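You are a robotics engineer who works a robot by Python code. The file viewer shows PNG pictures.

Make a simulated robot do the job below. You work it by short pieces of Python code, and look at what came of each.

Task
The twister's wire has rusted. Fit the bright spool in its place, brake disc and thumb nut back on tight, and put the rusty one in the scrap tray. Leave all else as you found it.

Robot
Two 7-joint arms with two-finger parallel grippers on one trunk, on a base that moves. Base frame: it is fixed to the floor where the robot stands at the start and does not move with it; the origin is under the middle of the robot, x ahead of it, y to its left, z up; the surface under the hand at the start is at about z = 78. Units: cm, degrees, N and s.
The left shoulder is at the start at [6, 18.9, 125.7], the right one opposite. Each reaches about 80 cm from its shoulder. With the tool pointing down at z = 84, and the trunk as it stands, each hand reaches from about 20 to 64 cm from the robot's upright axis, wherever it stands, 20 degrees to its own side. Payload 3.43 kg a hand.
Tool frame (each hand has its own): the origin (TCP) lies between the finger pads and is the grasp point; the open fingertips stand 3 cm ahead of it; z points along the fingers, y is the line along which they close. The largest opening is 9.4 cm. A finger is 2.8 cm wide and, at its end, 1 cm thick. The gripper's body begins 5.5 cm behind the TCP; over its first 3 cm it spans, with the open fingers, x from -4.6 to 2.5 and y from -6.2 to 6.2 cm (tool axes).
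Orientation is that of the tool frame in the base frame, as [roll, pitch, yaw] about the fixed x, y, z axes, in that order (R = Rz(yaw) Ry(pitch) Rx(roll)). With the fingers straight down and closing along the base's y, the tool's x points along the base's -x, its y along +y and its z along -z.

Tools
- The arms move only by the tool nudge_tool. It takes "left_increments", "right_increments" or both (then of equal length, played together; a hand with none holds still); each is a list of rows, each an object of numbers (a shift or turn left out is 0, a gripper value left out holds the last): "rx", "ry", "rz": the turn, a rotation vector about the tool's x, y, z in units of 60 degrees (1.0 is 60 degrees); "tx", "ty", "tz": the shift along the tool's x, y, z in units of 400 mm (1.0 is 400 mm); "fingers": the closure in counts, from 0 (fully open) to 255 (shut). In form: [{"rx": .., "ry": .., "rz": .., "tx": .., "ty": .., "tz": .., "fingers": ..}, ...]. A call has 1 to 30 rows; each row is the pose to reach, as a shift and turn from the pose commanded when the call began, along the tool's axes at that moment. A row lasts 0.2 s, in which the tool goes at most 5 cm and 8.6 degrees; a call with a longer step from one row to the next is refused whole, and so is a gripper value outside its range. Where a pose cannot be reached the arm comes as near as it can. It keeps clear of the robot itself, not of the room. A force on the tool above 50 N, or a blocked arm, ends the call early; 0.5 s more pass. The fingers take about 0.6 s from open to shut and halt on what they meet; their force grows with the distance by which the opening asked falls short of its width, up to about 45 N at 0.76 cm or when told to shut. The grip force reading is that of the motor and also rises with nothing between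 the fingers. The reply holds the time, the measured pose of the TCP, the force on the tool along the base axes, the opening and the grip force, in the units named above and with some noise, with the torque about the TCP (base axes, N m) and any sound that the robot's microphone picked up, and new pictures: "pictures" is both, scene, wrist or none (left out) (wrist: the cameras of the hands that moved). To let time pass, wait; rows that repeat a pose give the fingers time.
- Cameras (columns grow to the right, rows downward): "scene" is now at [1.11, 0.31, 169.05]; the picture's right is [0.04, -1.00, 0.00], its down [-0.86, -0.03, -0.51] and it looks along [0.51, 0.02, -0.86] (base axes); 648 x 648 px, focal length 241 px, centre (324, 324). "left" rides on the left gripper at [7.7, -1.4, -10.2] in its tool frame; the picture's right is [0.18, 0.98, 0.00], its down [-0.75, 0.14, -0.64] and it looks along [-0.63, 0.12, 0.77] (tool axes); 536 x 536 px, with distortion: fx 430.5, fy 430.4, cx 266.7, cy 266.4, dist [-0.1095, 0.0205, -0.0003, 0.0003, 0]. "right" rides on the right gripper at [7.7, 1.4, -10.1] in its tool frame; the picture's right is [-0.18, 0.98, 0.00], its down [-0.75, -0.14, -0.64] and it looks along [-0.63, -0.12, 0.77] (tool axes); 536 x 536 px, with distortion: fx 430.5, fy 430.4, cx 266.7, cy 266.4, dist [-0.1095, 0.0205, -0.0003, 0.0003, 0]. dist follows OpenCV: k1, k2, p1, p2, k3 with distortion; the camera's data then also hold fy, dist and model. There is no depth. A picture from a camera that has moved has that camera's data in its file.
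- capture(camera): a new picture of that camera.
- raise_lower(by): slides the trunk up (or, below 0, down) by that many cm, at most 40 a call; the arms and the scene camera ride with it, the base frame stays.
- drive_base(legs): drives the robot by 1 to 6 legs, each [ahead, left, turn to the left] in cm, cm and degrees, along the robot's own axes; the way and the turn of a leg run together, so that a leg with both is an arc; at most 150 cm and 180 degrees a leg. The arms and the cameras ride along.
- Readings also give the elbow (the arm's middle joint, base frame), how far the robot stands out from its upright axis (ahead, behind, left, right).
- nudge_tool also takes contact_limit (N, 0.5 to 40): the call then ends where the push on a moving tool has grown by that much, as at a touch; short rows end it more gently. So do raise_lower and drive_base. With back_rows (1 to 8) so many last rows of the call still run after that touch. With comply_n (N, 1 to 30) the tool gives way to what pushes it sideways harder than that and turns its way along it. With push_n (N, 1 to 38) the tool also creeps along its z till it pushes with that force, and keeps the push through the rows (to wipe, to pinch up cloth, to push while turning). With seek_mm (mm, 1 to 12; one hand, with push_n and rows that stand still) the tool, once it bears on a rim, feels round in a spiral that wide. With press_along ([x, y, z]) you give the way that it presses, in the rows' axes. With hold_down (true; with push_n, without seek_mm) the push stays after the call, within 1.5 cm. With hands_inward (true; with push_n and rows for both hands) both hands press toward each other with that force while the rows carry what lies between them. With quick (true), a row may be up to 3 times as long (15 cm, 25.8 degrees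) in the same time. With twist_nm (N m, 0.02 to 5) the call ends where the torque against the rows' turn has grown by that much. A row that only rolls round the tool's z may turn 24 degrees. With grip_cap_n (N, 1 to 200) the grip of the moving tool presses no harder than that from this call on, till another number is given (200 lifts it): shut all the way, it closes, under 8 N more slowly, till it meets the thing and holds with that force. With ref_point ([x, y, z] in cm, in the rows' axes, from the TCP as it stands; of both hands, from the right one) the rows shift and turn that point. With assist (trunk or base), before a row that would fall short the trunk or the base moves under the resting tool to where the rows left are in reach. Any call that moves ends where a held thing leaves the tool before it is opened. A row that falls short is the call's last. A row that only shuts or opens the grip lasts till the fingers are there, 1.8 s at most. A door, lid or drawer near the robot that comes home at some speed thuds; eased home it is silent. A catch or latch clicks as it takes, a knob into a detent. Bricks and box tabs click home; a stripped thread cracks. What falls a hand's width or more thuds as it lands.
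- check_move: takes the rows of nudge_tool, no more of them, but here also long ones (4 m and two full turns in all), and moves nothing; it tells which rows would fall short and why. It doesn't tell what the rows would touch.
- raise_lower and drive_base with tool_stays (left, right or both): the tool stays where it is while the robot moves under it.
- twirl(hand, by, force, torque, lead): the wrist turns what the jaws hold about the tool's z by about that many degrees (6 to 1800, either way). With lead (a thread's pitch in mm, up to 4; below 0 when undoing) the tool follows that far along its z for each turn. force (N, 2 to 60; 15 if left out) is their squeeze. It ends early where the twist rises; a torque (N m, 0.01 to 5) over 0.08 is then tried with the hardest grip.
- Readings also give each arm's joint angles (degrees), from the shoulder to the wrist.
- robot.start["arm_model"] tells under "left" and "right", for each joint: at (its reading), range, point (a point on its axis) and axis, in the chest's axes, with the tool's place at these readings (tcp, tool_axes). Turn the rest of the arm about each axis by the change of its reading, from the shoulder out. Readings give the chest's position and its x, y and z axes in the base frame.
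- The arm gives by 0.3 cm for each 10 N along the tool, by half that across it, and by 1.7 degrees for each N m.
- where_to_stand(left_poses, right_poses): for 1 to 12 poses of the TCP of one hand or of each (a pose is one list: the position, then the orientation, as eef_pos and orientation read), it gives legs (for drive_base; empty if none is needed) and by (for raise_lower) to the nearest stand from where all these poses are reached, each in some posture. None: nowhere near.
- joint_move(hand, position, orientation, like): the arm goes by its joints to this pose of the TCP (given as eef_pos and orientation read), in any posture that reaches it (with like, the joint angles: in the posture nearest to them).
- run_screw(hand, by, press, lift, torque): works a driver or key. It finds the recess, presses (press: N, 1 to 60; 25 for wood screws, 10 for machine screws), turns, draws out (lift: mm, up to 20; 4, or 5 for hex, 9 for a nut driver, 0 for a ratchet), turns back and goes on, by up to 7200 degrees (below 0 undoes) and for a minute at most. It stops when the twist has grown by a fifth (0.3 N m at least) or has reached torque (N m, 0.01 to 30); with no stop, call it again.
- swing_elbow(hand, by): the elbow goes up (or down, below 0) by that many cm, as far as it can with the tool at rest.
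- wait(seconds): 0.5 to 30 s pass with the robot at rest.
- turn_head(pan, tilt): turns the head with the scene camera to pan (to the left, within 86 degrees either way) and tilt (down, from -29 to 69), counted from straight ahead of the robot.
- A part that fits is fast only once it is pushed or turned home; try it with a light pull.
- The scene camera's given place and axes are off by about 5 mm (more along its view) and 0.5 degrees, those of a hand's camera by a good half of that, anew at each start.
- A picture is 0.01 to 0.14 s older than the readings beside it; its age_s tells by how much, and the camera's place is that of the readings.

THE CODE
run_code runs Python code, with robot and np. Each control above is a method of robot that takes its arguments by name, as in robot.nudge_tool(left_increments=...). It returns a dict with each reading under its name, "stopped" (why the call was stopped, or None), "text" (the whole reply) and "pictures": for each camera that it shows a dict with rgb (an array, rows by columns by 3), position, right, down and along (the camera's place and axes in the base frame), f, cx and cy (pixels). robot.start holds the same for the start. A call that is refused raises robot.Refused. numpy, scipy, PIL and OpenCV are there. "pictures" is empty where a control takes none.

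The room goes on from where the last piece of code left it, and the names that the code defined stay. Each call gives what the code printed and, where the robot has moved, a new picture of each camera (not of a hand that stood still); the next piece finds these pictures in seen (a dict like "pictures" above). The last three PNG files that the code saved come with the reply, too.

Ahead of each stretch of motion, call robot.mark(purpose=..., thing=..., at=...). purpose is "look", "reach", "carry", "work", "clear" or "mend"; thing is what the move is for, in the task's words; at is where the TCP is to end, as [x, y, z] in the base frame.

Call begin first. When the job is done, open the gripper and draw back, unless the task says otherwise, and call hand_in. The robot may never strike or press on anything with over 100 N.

Request:
begin()

```text
The code runs in /workdir/runs/start0.
time: 0.0
left_eef_pos: [39.87, 20.18, 108.84]
left_orientation: [-180.0, -0.1, -180.0]
left_force: [-0.8, -0.3, 0.1]
left_torque: [0.01, 0.03, -0.01]
left_gripper_width: 9.4
left_grip_force: 0.1
left_joint angles: [2.1, 17.1, 21.7, 111.2, 0.0, 30.0, -2.1]
left_elbow: [23.37, 19.45, 151.07]
right_eef_pos: [33.19, -11.14, 108.78]
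right_orientation: [-180.0, -0.1, 179.9]
right_force: [-1.3, -0.4, -0.9]
right_torque: [-0.01, -0.03, -0.01]
right_gripper_width: 9.4
right_grip_force: 0.0
right_joint angles: [-16.0, 14.1, 16.2, 127.9, 0.0, 21.9, 16.1]
right_elbow: [20.2, -14.6, 153.12]
trunk travel left (down, up): [-82.9, 16.1]
robot x, y, heading: [-0.2, 0.08, 0.3]
stands out: [44.6, 23.0, 26.3, 27.0]
chest position: [0.06, 0.03, 125.71]
chest axes: [[1.0, 0.0, -0.0013], [0.0, 1.0, -0.0003], [0.0013, 0.0003, 1.0]]
head pan, tilt: [2.2, 59.6]
at 0 s; pictures: scene, right, left
```

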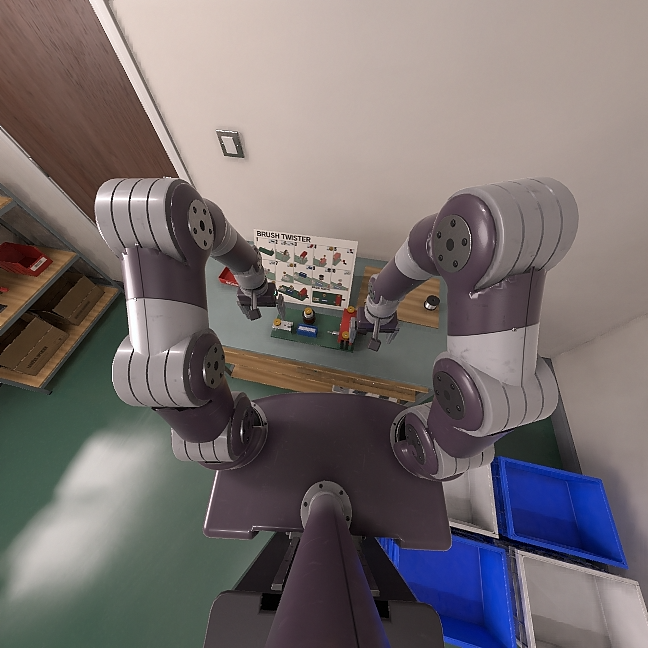

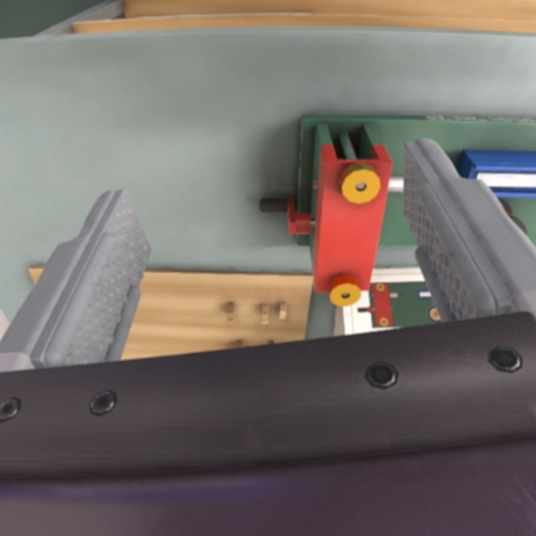

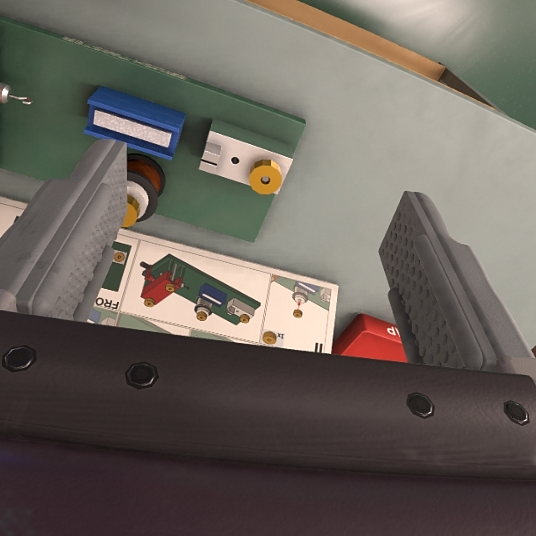

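```python
from PIL import Image
import cv2
print(robot.start.keys())
print(robot.start["arm_model"])
r=robot.capture(camera="scene")
p=r["pictures"]["scene"]
print({k:v for k,v in p.items() if k!='rgb'})
def crop(p,x0,y0,x1,y1,s,name):
    im=Image.fromarray(p['rgb']).crop((x0,y0,x1,y1)).resize(((x1-x0)*s,(y1-y0)*s),Image.LANCZOS); im.save(name)
crop(p,200,210,460,410,4,'a.png')
crop(p,250,225,370,355,8,'b.png')
crop(p,350,255,460,365,8,'c.png')
S0=p
```

```text
dict_keys(['stopped', 'text', 'time', 'left_eef_pos', 'left_orientation', 'left_force', 'left_torque', 'left_gripper_width', 'left_grip_force', 'left_joint angles', 'left_elbow', 'right_eef_pos', 'right_orientation', 'right_force', 'right_torque', 'right_gripper_width', 'right_grip_force', 'right_joint angles', 'right_elbow', 'trunk travel left (down, up)', 'robot x, y, heading', 'stands out', 'chest position', 'chest axes', 'head pan, tilt', 'pictures', 'arm_model'])
{'left': {'at': [2.05, 17.13, 21.67, 111.2, 0.0, 29.99, -2.05], 'range': [[-129.0, 129.0], [-18.0, 155.0], [-26.0, 95.0], [2.0, 147.0], [-164.0, 164.0], [-115.0, 55.0], [-172.0, 172.0]], 'point': [[5.85, 18.85, -9.95], [5.84, 18.85, 0.05], [10.49, 19.01, 15.23], [23.12, 19.46, 25.45], [30.45, 19.73, 19.7], [39.67, 20.06, 3.78], [39.68, 20.06, -3.22]], 'axis': [[-0.0013, -0.0003, 1.0], [-0.0358, 0.9994, 0.0002], [-0.0358, 0.9994, 0.0002], [-0.0358, 0.9994, 0.0002], [-0.5009, -0.0182, 0.8653], [-0.0358, 0.9994, 0.0002], [-0.0015, -0.0003, 1.0]], 'slides': [False, False, False, False, False, False, False], 'tcp': [39.7, 20.07, -16.72], 'tool_axes': [[-1.0, 0.0, -0.0015], [0.0, 1.0, 0.0003], [0.0015, 0.0003, -1.0]]}, 'right': {'at': [-16.03, 14.05, 16.18, 127.86, -0.02, 21.9, 16.05], 'range': [[-129.0, 129.0], [-18.0, 155.0], [-26.0, 95.0], [2.0, 147.0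], [-164.0, 164.0], [-115.0, 55.0], [-172.0, 172.0]], 'point': [[5.85, -18.91, -9.96], [5.84, -18.92, 0.04], [9.52, -17.86, 15.45], [20.07, -14.82, 27.43], [26.27, -13.04, 20.71], [32.89, -11.14, 3.65], [32.9, -11.14, -3.35]], 'axis': [[0.0013, 0.0003, -1.0], [-0.2762, 0.9611, -0.0001], [-0.2762, 0.9611, -0.0001], [-0.2762, 0.9611, -0.0001], [0.3599, 0.1033, -0.9273], [-0.2765, 0.961, -0.0003], [0.0016, 0.0002, -1.0]], 'slides': [False, False, False, False, False, False, False], 'tcp': [32.93, -11.14, -16.85], 'tool_axes': [[-1.0, 0.0, -0.0016], [0.0, 1.0, 0.0002], [0.0016, 0.0002, -1.0]]}}
{'position': array([  1.11,   0.31, 169.05]), 'right': array([ 3.820e-02, -9.993e-01,  2.000e-04]), 'down': array([-0.8621, -0.033 , -0.5056]), 'along': array([ 0.5053,  0.0191, -0.8628]), 'f': 241.3, 'cx': 324.0, 'cy': 324.0, 'age_s': 0.047}
at 0 s; pictures: a.png, b.png, c.png
```

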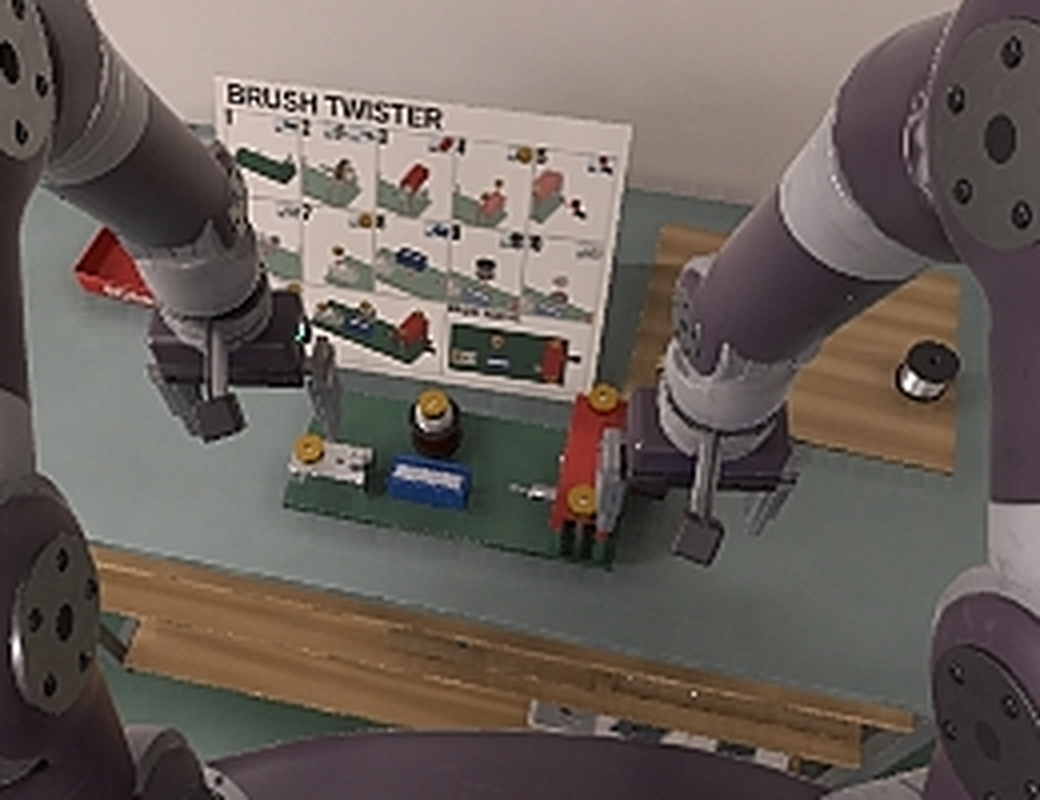

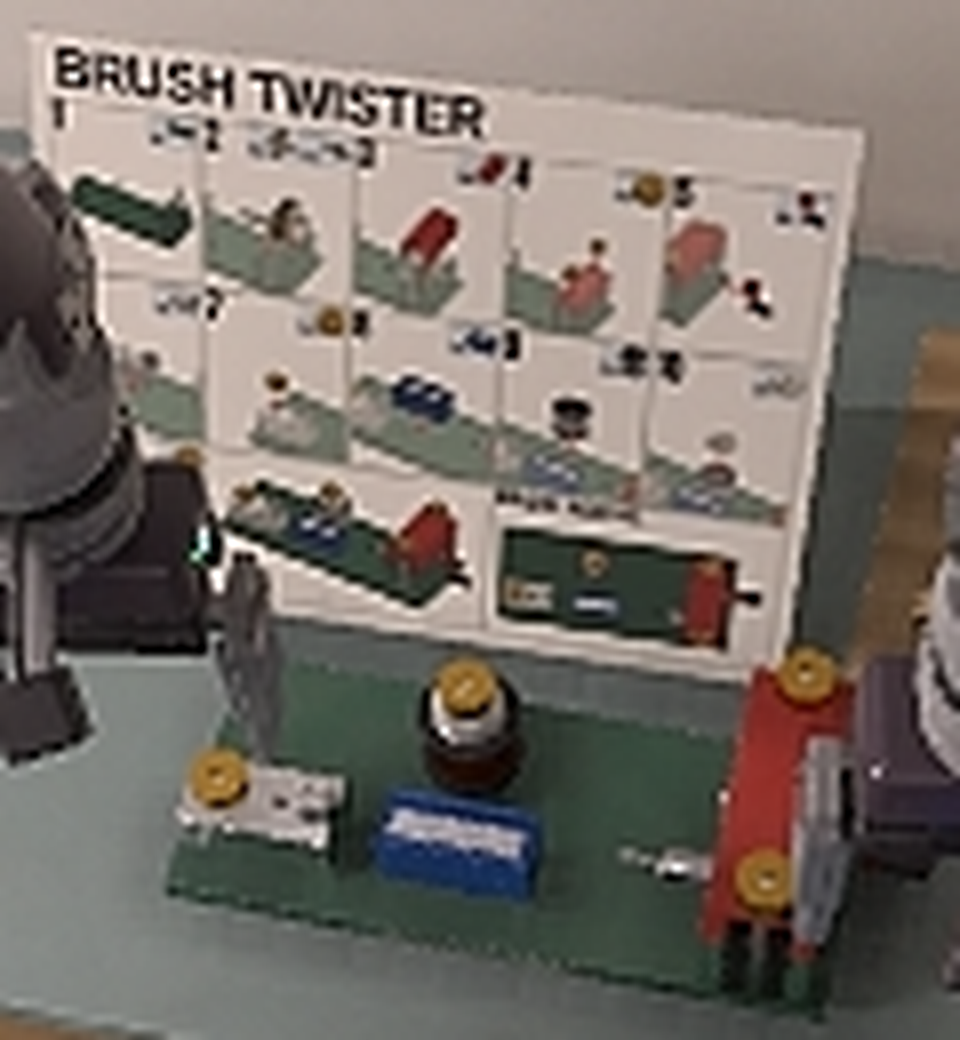

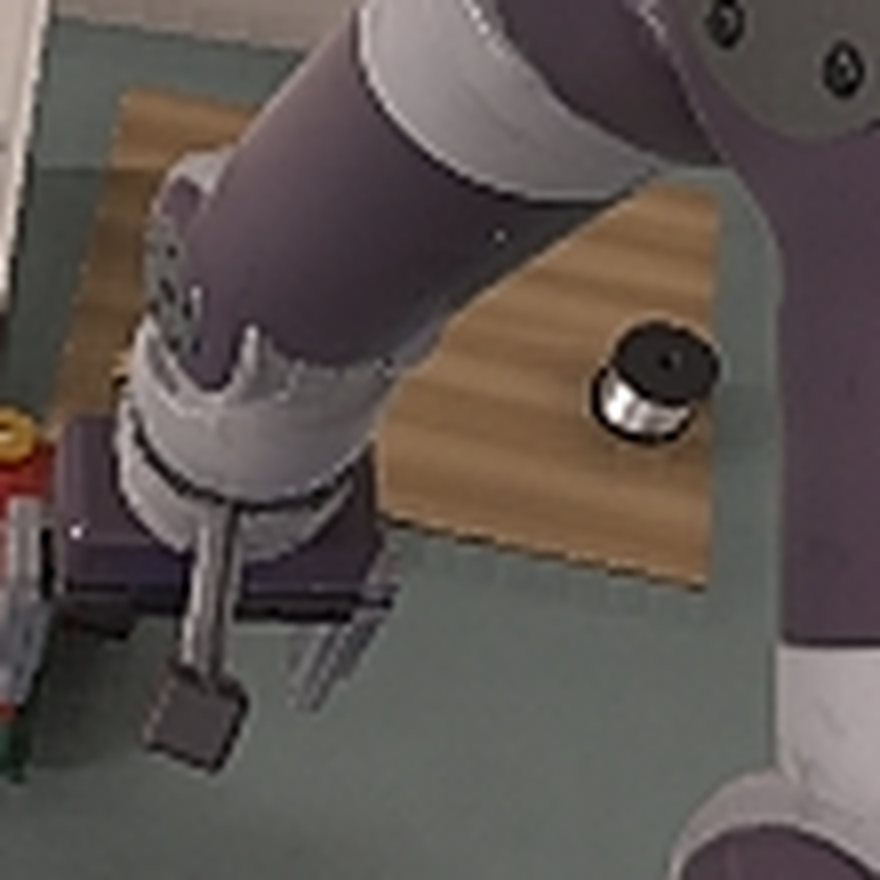

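```python
from scipy.spatial.transform import Rotation as Rot
L0=robot.capture(camera="left")["pictures"]["left"]
R0=robot.capture(camera="right")["pictures"]["right"]
print({k:v for k,v in L0.items() if k!='rgb'})
print({k:v for k,v in R0.items() if k!='rgb'})
def KD(p):
    K=np.array([[p['f'],0,p['cx']],[0,p.get('fy',p['f']),p['cy']],[0,0,1.]])
    D=np.array(p.get('dist',[0,0,0,0,0]),float)
    return K,D
def ray(p,u,v):
    K,D=KD(p)
    x,y=cv2.undistortPoints(np.array([[[u,v]]],float),K,D)[0,0]
    d=x*np.array(p['right'])+y*np.array(p['down'])+np.array(p['along'])
    return np.array(p['position'],float),d/np.linalg.norm(d)
def onz(p,u,v,z):
    o,d=ray(p,u,v); return o+d*(z-o[2])/d[2]
def proj(p,P):
    K,D=KD(p)
    P=np.atleast_2d(np.array(P,float))-np.array(p['position'])
    Q=np.stack([P@p['right'],P@p['down'],P@p['along']],1)
    return cv2.projectPoints(Q,np.zeros(3),np.zeros(3),K,D)[0][:,0]
def tri(*obs):
    A=np.zeros((3,3));b=np.zeros(3)
    rs=[ray(*o) for o in obs]
    for o,d in rs:
        M=np.eye(3)-np.outer(d,d);A+=M;b+=M@o
    X=np.linalg.solve(A,b)
    return X,[round(float(np.linalg.norm(np.cross(X-o,d))),2) for o,d in rs]
np.set_printoptions(precision=2,suppress=True)
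crop(L0,60,70,340,350,4,'a.png')
crop(R0,200,100,536,380,3,'b.png')
crop(S0,285,295,335,345,20,'c.png')
```

```text
{'position': array([ 32.19,  18.75, 118.79]), 'right': array([-1.848e-01,  9.828e-01, -6.000e-04]), 'down': array([0.7539, 0.1421, 0.6415]), 'along': array([ 0.6305,  0.118 , -0.7671]), 'f': 430.5, 'cx': 266.7, 'cy': 266.4, 'fy': 430.4, 'dist': array([-0.1095,  0.0205, -0.0003,  0.0003,  0.    ]), 'model': 'radial', 'age_s': 0.03}
{'position': array([ 25.41,  -9.65, 118.97]), 'right': array([ 1.839e-01,  9.829e-01, -9.000e-04]), 'down': array([ 0.7544, -0.1405,  0.6413]), 'along': array([ 0.6301, -0.1187, -0.7673]), 'f': 430.5, 'cx': 266.7, 'cy': 266.4, 'fy': 430.4, 'dist': array([-0.1095,  0.0205, -0.0003,  0.0003,  0.    ]), 'model': 'radial', 'age_s': 0.034}
at 0 s; pictures: a.png, b.png, c.png
```

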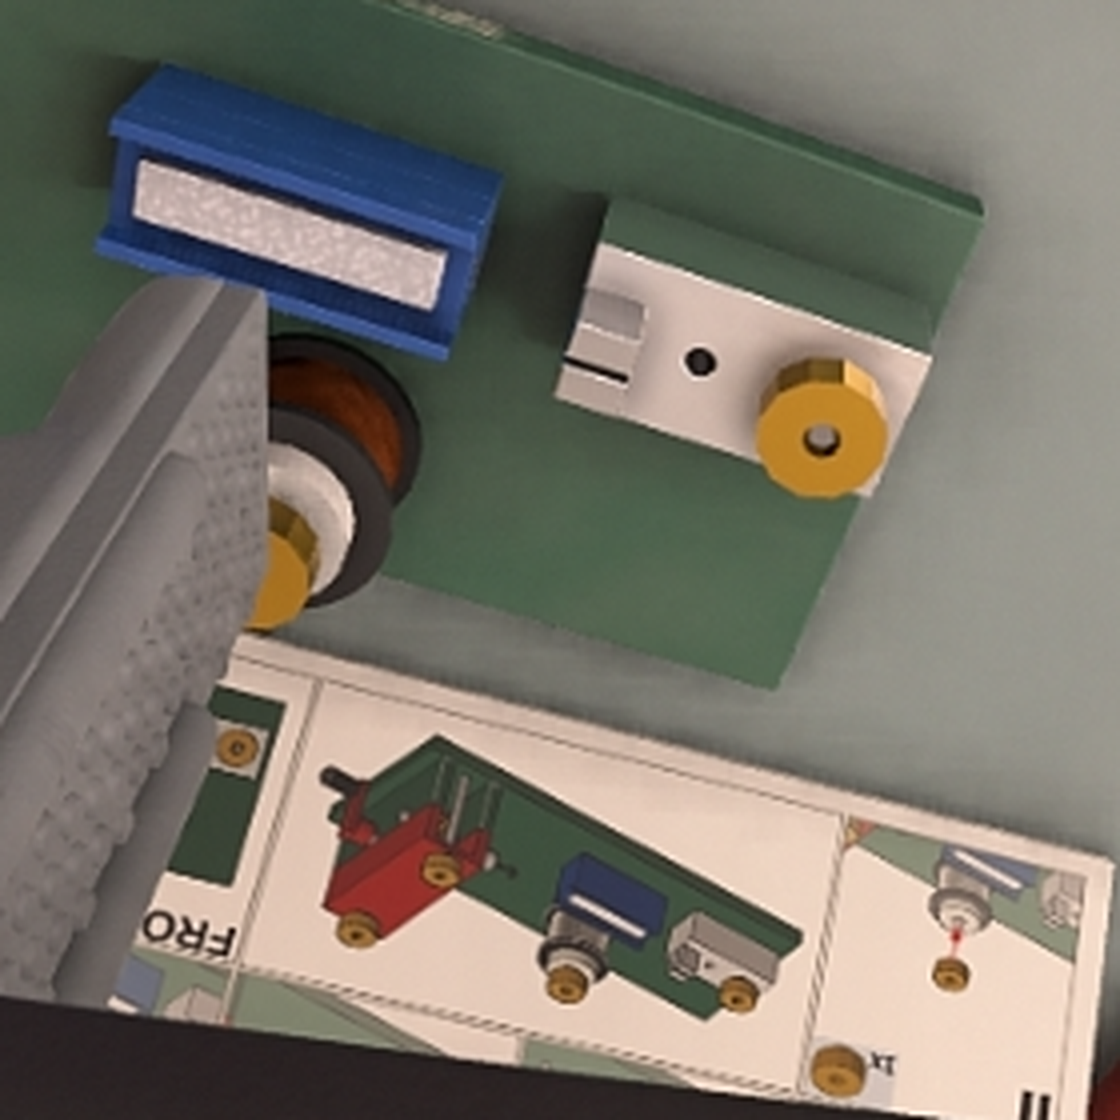

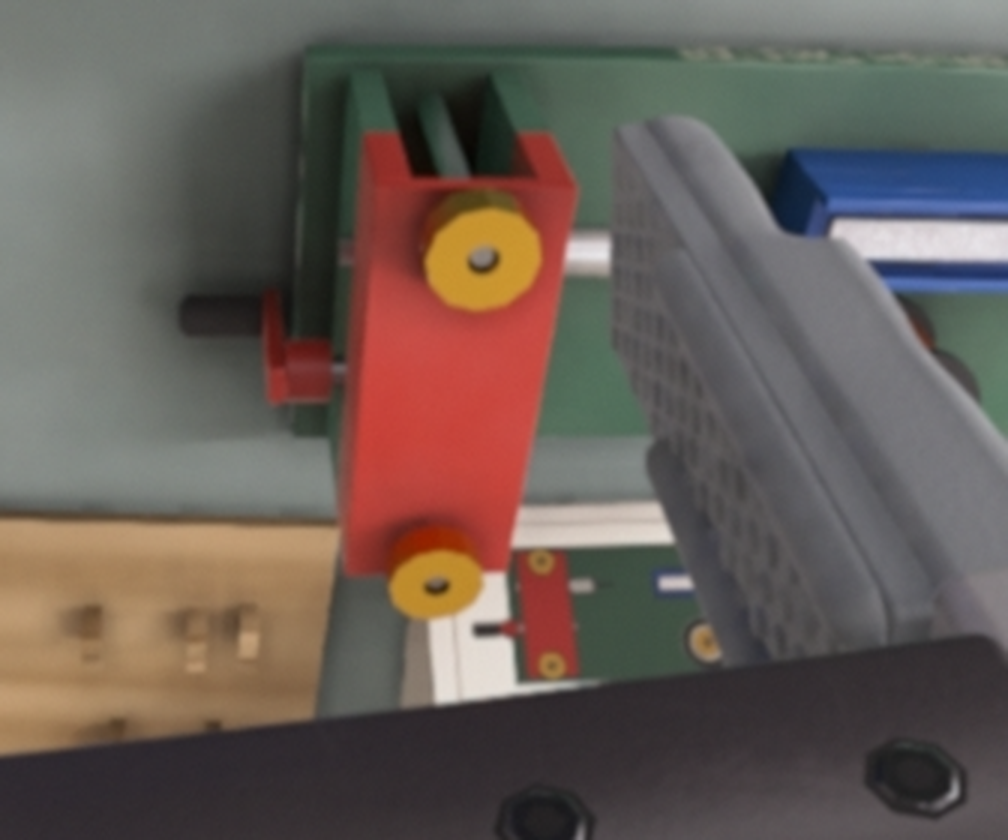

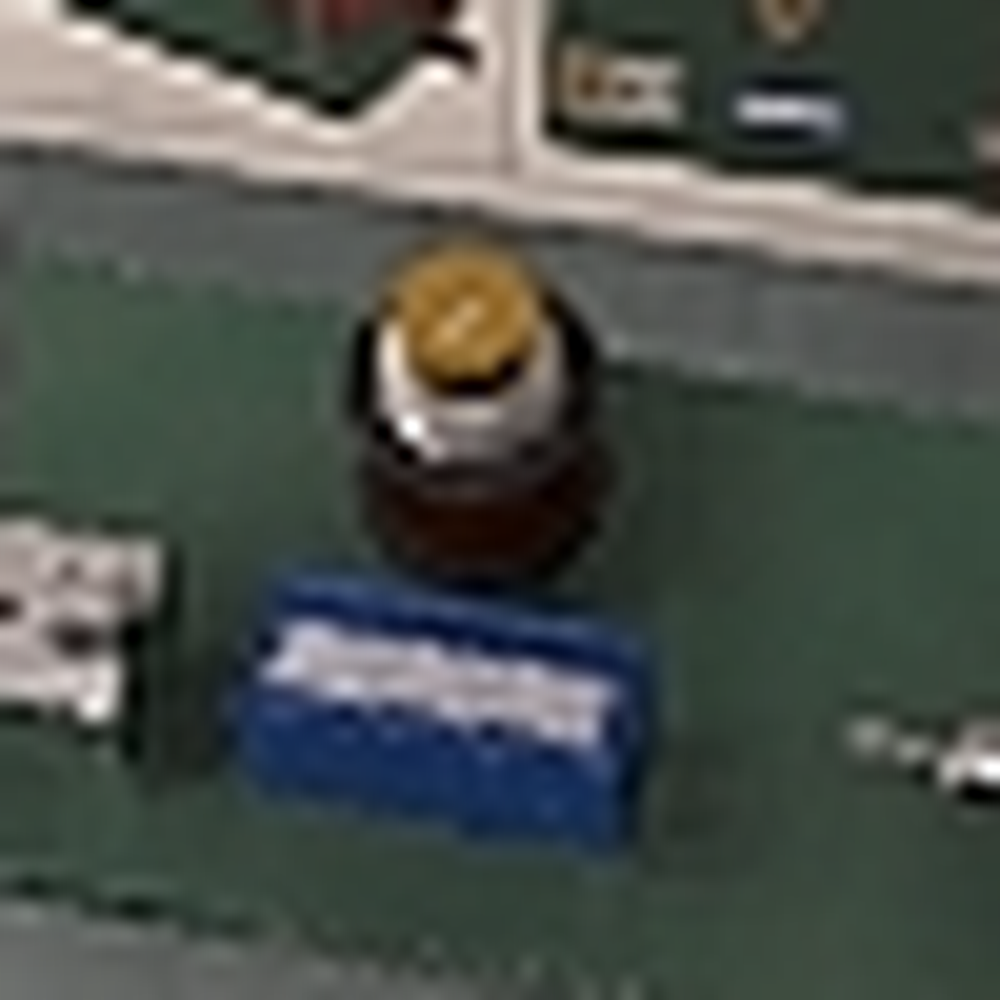

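```python
print('tail nut',tri((L0,265.3,179.3),(S0,276.7,321.6)))
print('cover nut1',tri((R0,360.7,185.7),(S0,345.2,334.5)))
print('cover nut2',tri((R0,345.2,294.6),(S0,350.3,308.8)))
print('plate corner',tri((L0,305.5,122.7),(S0,270.5,335.5)))
for z in (78,79,80): print(z,onz(L0,305.5,122.7,z),onz(L0,254,242,z),onz(R0,302,120,z),onz(R0,298,245,z))
for z in (84,85,86,87,88):
    print(z,'nut',onz(S0,307.9,310.2,z),onz(L0,123,215,z))
for z in (79,82,83,84): print(z,'bright',onz(S0,433,299.5,z),onz(S0,430,304,z))
print('tray',onz(S0,219,278,81),onz(S0,226,267,81),onz(S0,237,287,78),onz(L0,360,314,78))
print('card',onz(S0,348,310,78),onz(L0,338,285,78),onz(R0,372,267,78))
print('board',[onz(S0,*uv,78.5) for uv in [(365,266),(440,279),(438,328),(356,309)]])
crop(S0,205,250,285,330,12,'a.png')
crop(L0,300,250,460,400,6,'b.png')
crop(R0,0,240,340,380,3,'c.png')
```

```text
tail nut (array([51.97, 22.15, 82.29]), [0.32, 0.32])
cover nut1 (array([42.33, -5.79, 91.05]), [0.29, 0.29])
cover nut2 (array([55.  , -7.81, 89.21]), [0.38, 0.38])
plate corner (array([46.65, 24.7 , 79.88]), [0.45, 0.45])
78 [47.06 25.37 78.  ] [62.31 22.86 78.  ] [41.38 -9.18 78.  ] [ 56.47 -11.71  78.  ]
79 [46.69 25.2  79.  ] [61.57 22.76 79.  ] [40.99 -9.19 79.  ] [ 55.71 -11.66  79.  ]
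80 [46.33 25.04 80.  ] [60.83 22.66 80.  ] [40.6 -9.2 80. ] [ 54.95 -11.61  80.  ]
84 nut [57.41  9.25 84.  ] [56.98  9.2  84.  ]
85 nut [56.75  9.15 85.  ] [56.27  9.47 85.  ]
86 nut [56.09  9.04 86.  ] [55.55  9.75 86.  ]
87 nut [55.43  8.94 87.  ] [54.84 10.02 87.  ]
88 nut [54.77  8.83 88.  ] [54.13 10.29 88.  ]
79 bright [ 68.82 -47.3   79.  ] [ 66.23 -45.45  79.  ]
82 bright [ 66.56 -45.71  82.  ] [ 64.06 -43.93  82.  ]
83 bright [ 65.81 -45.18  83.  ] [ 63.33 -43.42  83.  ]
84 bright [ 65.06 -44.65  84.  ] [ 62.61 -42.91  84.  ]
tray [76.12 53.18 81.  ] [83.24 51.56 81.  ] [73.42 44.88 78.  ] [71.71 39.16 78.  ]
card [62.19 -8.25 78.  ] [67.08 34.61 78.  ] [61.56 -3.07 78.  ]
board [array([ 88.94, -17.13,  78.5 ]), array([ 81.76, -53.32,  78.5 ]), array([ 54.03, -46.84,  78.5 ]), array([ 62.54, -11.82,  78.5 ])]
at 0 s; pictures: a.png, b.png, c.png
```

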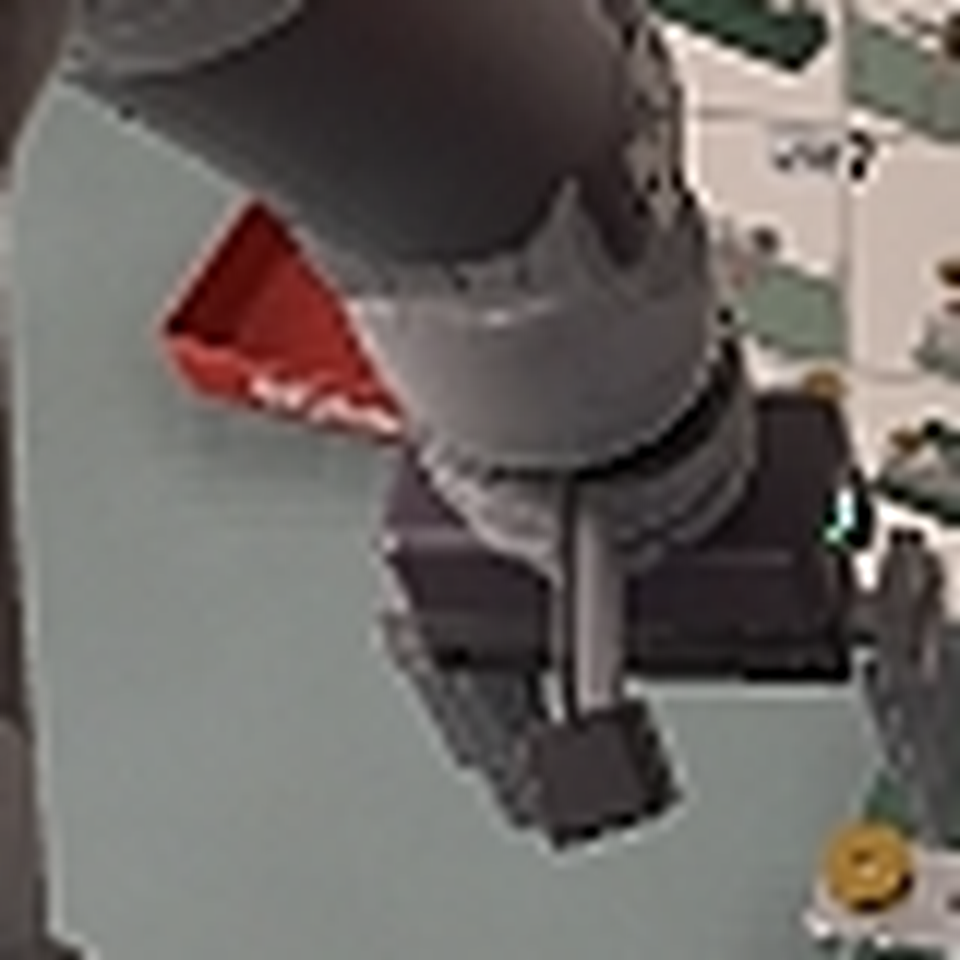

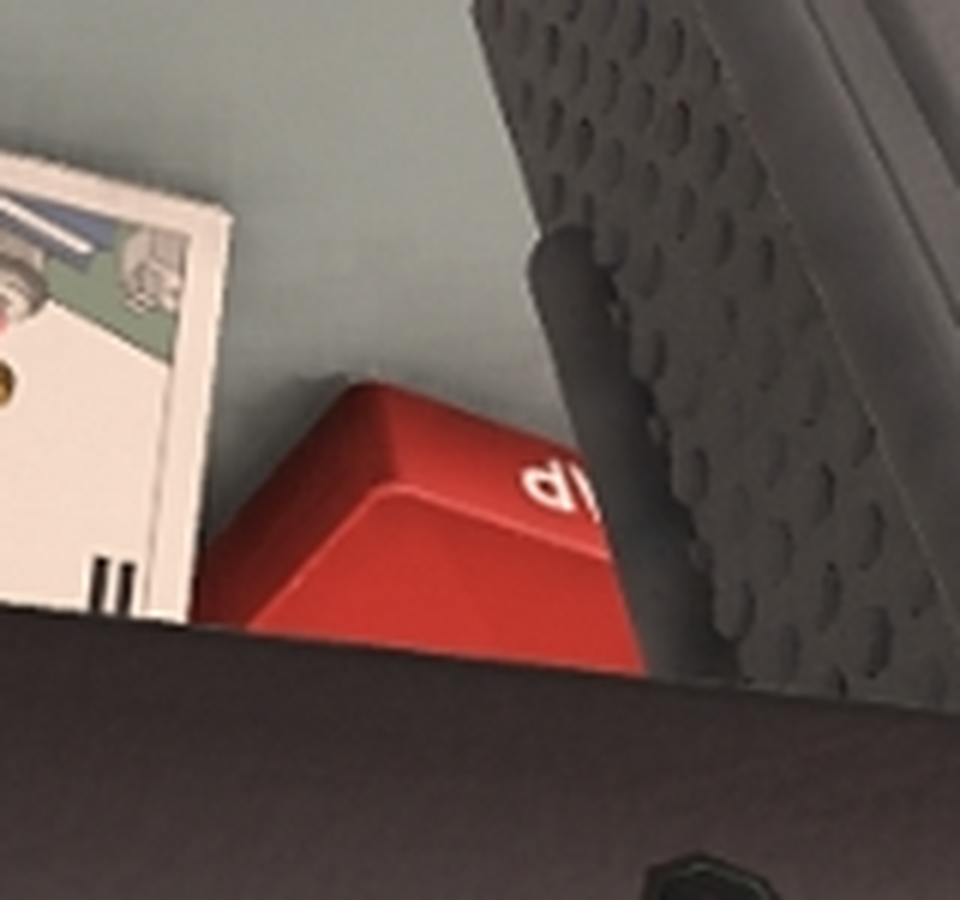

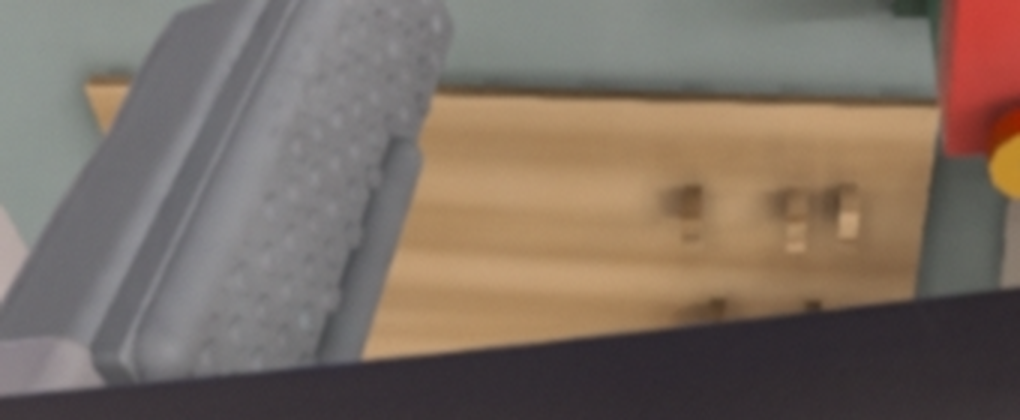

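```python
for z in (95,100,103,106,109):
    a,b=onz(S0,254,229,z),onz(S0,358,241.3,z); print(z,a,b,np.linalg.norm(a-b))
print('bench edge',[onz(S0,*uv,78) for uv in [(225,346),(330,369),(428,389),(225,351),(428,393)]])
print('edge from R',onz(R0,75,32,78),onz(R0,75,22,78),onz(R0,530,33,78),onz(R0,530,18,78))
print('edge from L',onz(L0,440,82,78),onz(L0,445,67,78),onz(L0,250,2,78))
for z in (0,15,25,40): print('shelf',z,onz(S0,232,376,z),onz(S0,330,395,z),onz(S0,415,399,z))
for z in (80,81,82,83): print('tray rim',z,onz(S0,218.5,277.5,z),onz(S0,226.5,266.5,z),onz(L0,364,331,z))
print('tray foot',onz(S0,221,282.5,78),onz(L0,361,313,78))
dn=[180,0,180]
print(robot.where_to_stand(left_poses=[[56,9.3,86]+dn,[56,9.3,100]+dn]))
print(robot.where_to_stand(right_poses=[[56,9.3,86]+dn,[56,9.3,100]+dn]))
print(robot.where_to_stand(right_poses=[[56,9.3,86]+dn,[65,-45,83]+dn]))
print(robot.where_to_stand(left_poses=[[56,9.3,86]+dn,[77,45,84]+dn]))
print(robot.where_to_stand(left_poses=[[56,9.3,86]+dn,[77,45,84]+dn],right_poses=[[56,9.3,86]+dn,[65,-45,83]+dn]))
```

```text
95 [94.1  36.23 95.  ] [ 87.69 -11.55  95.  ] 48.20379907695055
100 [ 87.83  33.8  100.  ] [ 81.84 -10.75 100.  ] 44.94898482462438
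103 [ 84.06  32.35 103.  ] [ 78.34 -10.27 103.  ] 42.99609627322868
106 [ 80.29  30.89 106.  ] [ 74.83  -9.79 106.  ] 41.043207721832985
109 [ 76.52  29.44 109.  ] [ 71.32  -9.3  109.  ] 39.09031917043728
bench edge [array([42.28, 42.99, 78.  ]), array([33.98, -0.82, 78.  ]), array([ 27.5 , -38.02,  78.  ]), array([40.04, 42.44, 78.  ]), array([ 25.99, -37.75,  78.  ])]
edge from R [ 29.35 -27.71  78.  ] [ 28.58 -27.36  78.  ] [36.55 12.25 78.  ] [35.26 12.07 78.  ]
edge from L [40.63 36.79 78.  ] [39.24 36.69 78.  ] [37.56 18.3  78.  ]
shelf 0 [54.16 68.67  0.  ] [43.32 -2.27  0.  ] [ 42.84 -60.69   0.  ]
shelf 15 [49.45 62.6  15.  ] [39.58 -2.04 15.  ] [ 39.14 -55.28  15.  ]
shelf 25 [46.31 58.56 25.  ] [37.08 -1.89 25.  ] [ 36.67 -51.67  25.  ]
shelf 40 [41.6 52.5 40. ] [33.33 -1.66 40.  ] [ 32.97 -46.26  40.  ]
tray rim 80 [77.28 54.1  80.  ] [84.51 51.98 80.  ] [72.85 39.78 80.  ]
tray rim 81 [76.42 53.5  81.  ] [83.57 51.4  81.  ] [71.8  39.24 81.  ]
tray rim 82 [75.57 52.89 82.  ] [82.64 50.82 82.  ] [70.75 38.7  82.  ]
tray rim 83 [74.71 52.29 83.  ] [81.7  50.24 83.  ] [69.71 38.16 83.  ]
tray foot [75.89 53.27 78.  ] [71.5  39.23 78.  ]
{'stopped': None, 'text': 'legs: [[7.5, 0.0, 0.0]]\nby: 0.0', 'legs': [[7.5, 0.0, 0.0]], 'by': 0.0, 'pictures': {}}
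{'stopped': None, 'text': 'legs: [[7.5, 7.5, 0.0]]\nby: -10.0', 'legs': [[7.5, 7.5, 0.0]], 'by': -10.0, 'pictures': {}}
{'stopped': None, 'text': 'legs: [[7.5, 0.0, 0.0], [0.0, 0.0, 15.0]]\nby: -20.0', 'legs': [[7.5, 0.0, 0.0], [0.0, 0.0, 15.0]], 'by': -20.0, 'pictures': {}}
{'stopped': None, 'text': 'legs: [[15.0, 22.5, 0.0], [0.0, 0.0, -15.0]]\nby: -20.0', 'legs': [[15.0, 22.5, 0.0], [0.0, 0.0, -15.0]], 'by': -20.0, 'pictures': {}}
{'stopped': None, 'text': 'legs: None\nby: None', 'legs': None, 'by': None, 'pictures': {}}
at 0 s; pictures: scene
```

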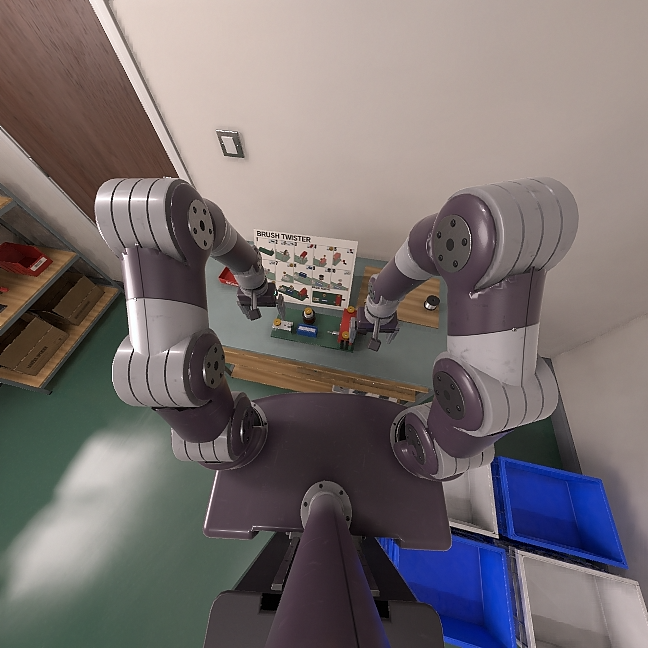

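```python
ims=[robot.capture(camera="scene")["pictures"]["scene"] for i in range(6)]
Sa=dict(ims[0]); Sa['rgb']=np.mean([i['rgb'] for i in ims],0).astype(np.uint8)
crop(Sa,210,330,450,430,5,'a.png')
for z in (0,20,40): print('bins',z,onz(S0,500,457,z),onz(S0,380,540,z),onz(S0,445,470,z))
print('shelf corner',tri((L0,441,80),(S0,232,366)))
crop(L0,380,20,536,150,6,'b.png')
crop(R0,0,0,336,80,4,'c.png')
```

```text
bins 0 [   9.7  -107.51    0.  ] [-31.99 -30.84   0.  ] [  1.52 -72.3    0.  ]
bins 20 [  8.68 -94.76  20.  ] [-28.07 -27.15  20.  ] [  1.47 -63.71  20.  ]
bins 40 [  7.67 -82.    40.  ] [-24.16 -23.47  40.  ] [  1.42 -55.12  40.  ]
shelf corner (array([49.12, 55.87, 35.02]), [0.03, 0.03])
at 0 s; pictures: a.png, b.png, c.png
```

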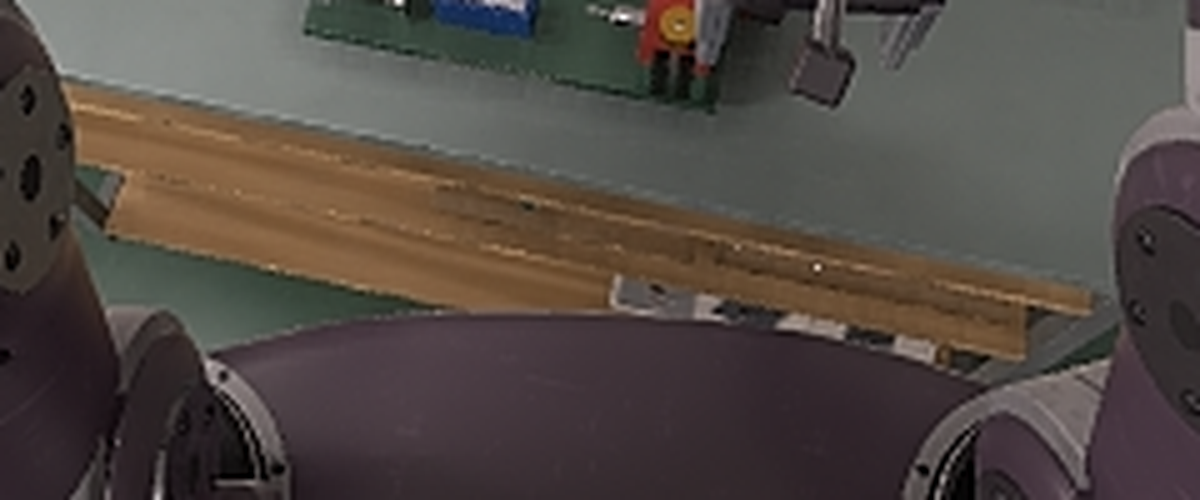

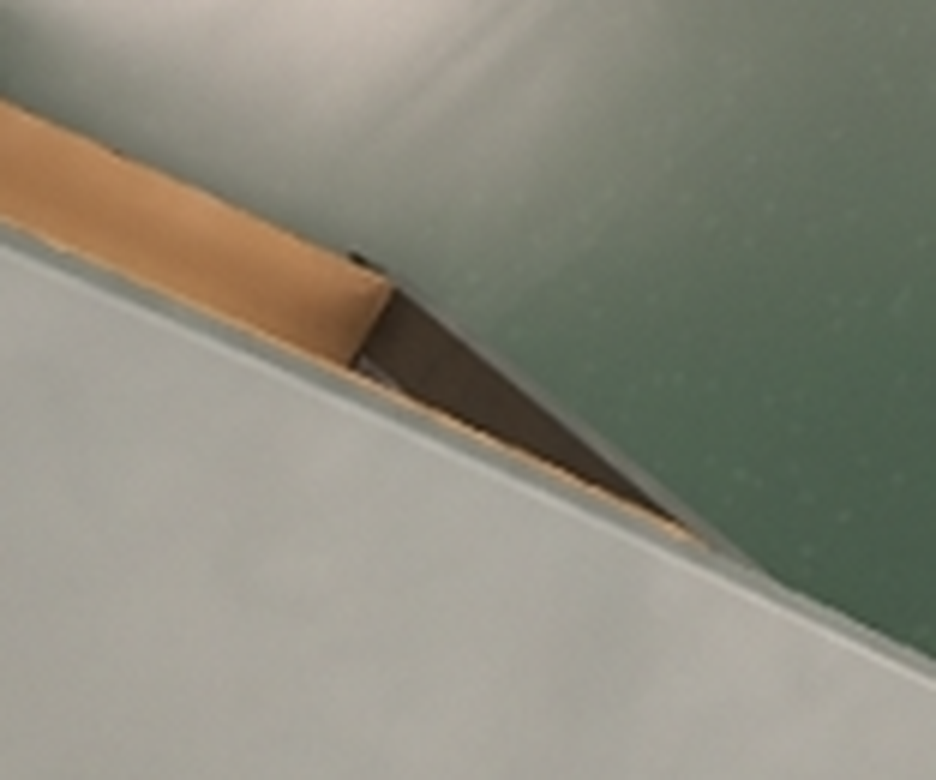

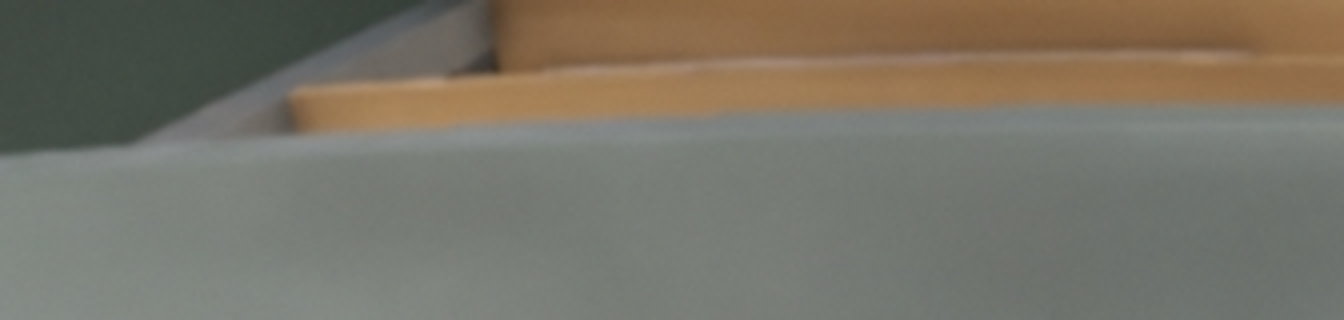

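```python
print(r.keys())
robot.mark(purpose="reach",thing="thumb nut",at=[39,-13,99])
r=robot.drive_base(legs=[[7.5,4.5,-10]])
print(r['text'])
L1=robot.capture(camera="left")["pictures"]["left"]
R1=robot.capture(camera="right")["pictures"]["right"]
S1=robot.capture(camera="scene")["pictures"]["scene"]
```

```text
dict_keys(['stopped', 'text', 'taken', 'pictures'])
time: 1.7
left_eef_pos: [50.92, 16.68, 108.67]
left_orientation: [-179.9, 0.0, 170.0]
left_force: [0.6, 0.0, -0.6]
left_torque: [0.02, 0.01, -0.01]
left_gripper_width: 9.4
left_grip_force: 0.0
left_joint angles: [2.1, 17.0, 21.7, 111.3, 0.0, 30.1, -2.2]
left_elbow: [34.4, 18.9, 151.17]
right_eef_pos: [38.77, -12.95, 108.71]
right_orientation: [-180.0, 0.0, 170.0]
right_force: [0.0, 0.1, -0.2]
right_torque: [0.03, 0.01, 0.0]
right_gripper_width: 9.4
right_grip_force: 0.0
right_joint angles: [-16.1, 14.0, 16.2, 127.9, -0.1, 21.9, 16.1]
right_elbow: [25.21, -14.42, 153.21]
trunk travel left (down, up): [-82.9, 16.1]
robot x, y, heading: [8.15, 3.45, -10.2]
stands out: [44.6, 26.3, 26.7, 27.0]
chest position: [8.1, 3.87, 125.74]
chest axes: [[0.9848, -0.1737, -0.0018], [0.1737, 0.9848, -0.0003], [0.0019, 0.0, 1.0]]
head pan, tilt: [2.2, 59.6]
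at 2 s; pictures: scene, right, left
```

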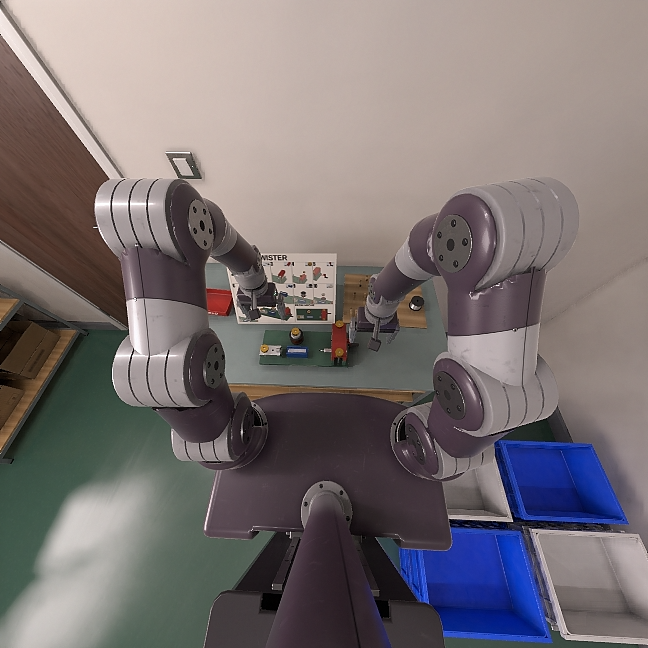

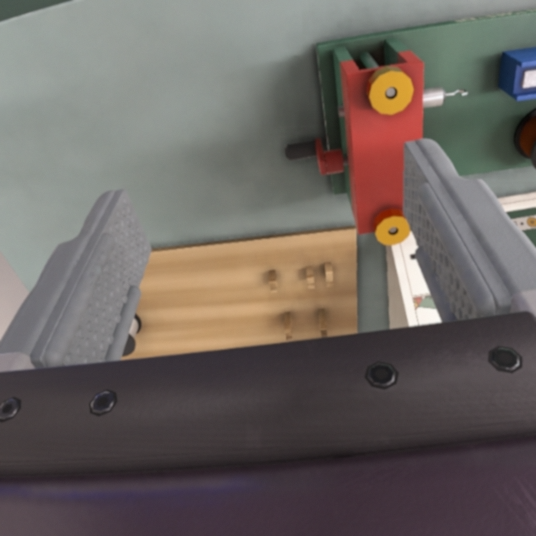

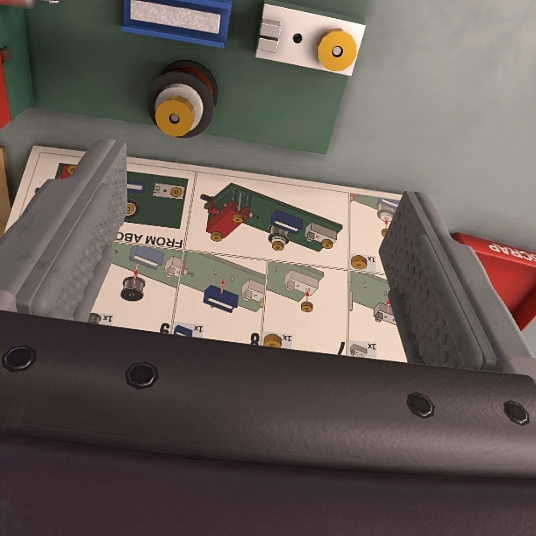

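```python
def cap(c,n=8):
    ps=[robot.capture(camera=c)["pictures"][c] for i in range(n)]
    p=dict(ps[0]); p['rgb']=np.mean([i['rgb'] for i in ps],0).round().astype(np.uint8)
    for k in ('position','right','down','along'): p[k]=np.mean([i[k] for i in ps],0)
    p['sd']=np.std([i['position'] for i in ps],0)
    return p
L1=cap('left');R1=cap('right');S1=cap('scene')
print(L1['position'],L1['sd'],R1['position'],R1['sd'],S1['sd'])
crop(L1,130,45,240,155,9,'a.png')
crop(L0,90,140,200,250,9,'b.png')
crop(S1,195,245,445,395,4,'c.png')
print('tail nut',tri((L0,265.3,179.5),(L1,337,50.5)))
print('tail hole',tri((L0,234.7,160),(L1,297.5,38)))
print('plate corner',tri((L0,254,242),(L1,327,154)))
print('cover nut1',tri((R0,360.7,185.7),(R1,391,93)))
print('cover nut2',tri((R0,345.2,294.6),(R1,393,231)))
```

```text
[ 42.95  16.74 118.84] [0. 0. 0.] [ 31.36 -10.14 118.88] [0. 0. 0.] [0. 0. 0.]
tail nut (array([50.45, 22.06, 84.56]), [0.03, 0.03])
tail hole (array([49.98, 19.16, 82.7 ]), [0.06, 0.06])
plate corner (array([61.18, 22.79, 79.57]), [0.09, 0.09])
cover nut1 (array([43.05, -5.47, 89.28]), [0.02, 0.02])
cover nut2 (array([54.7 , -7.49, 89.2 ]), [0.02, 0.02])
at 2 s; pictures: a.png, b.png, c.png
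```

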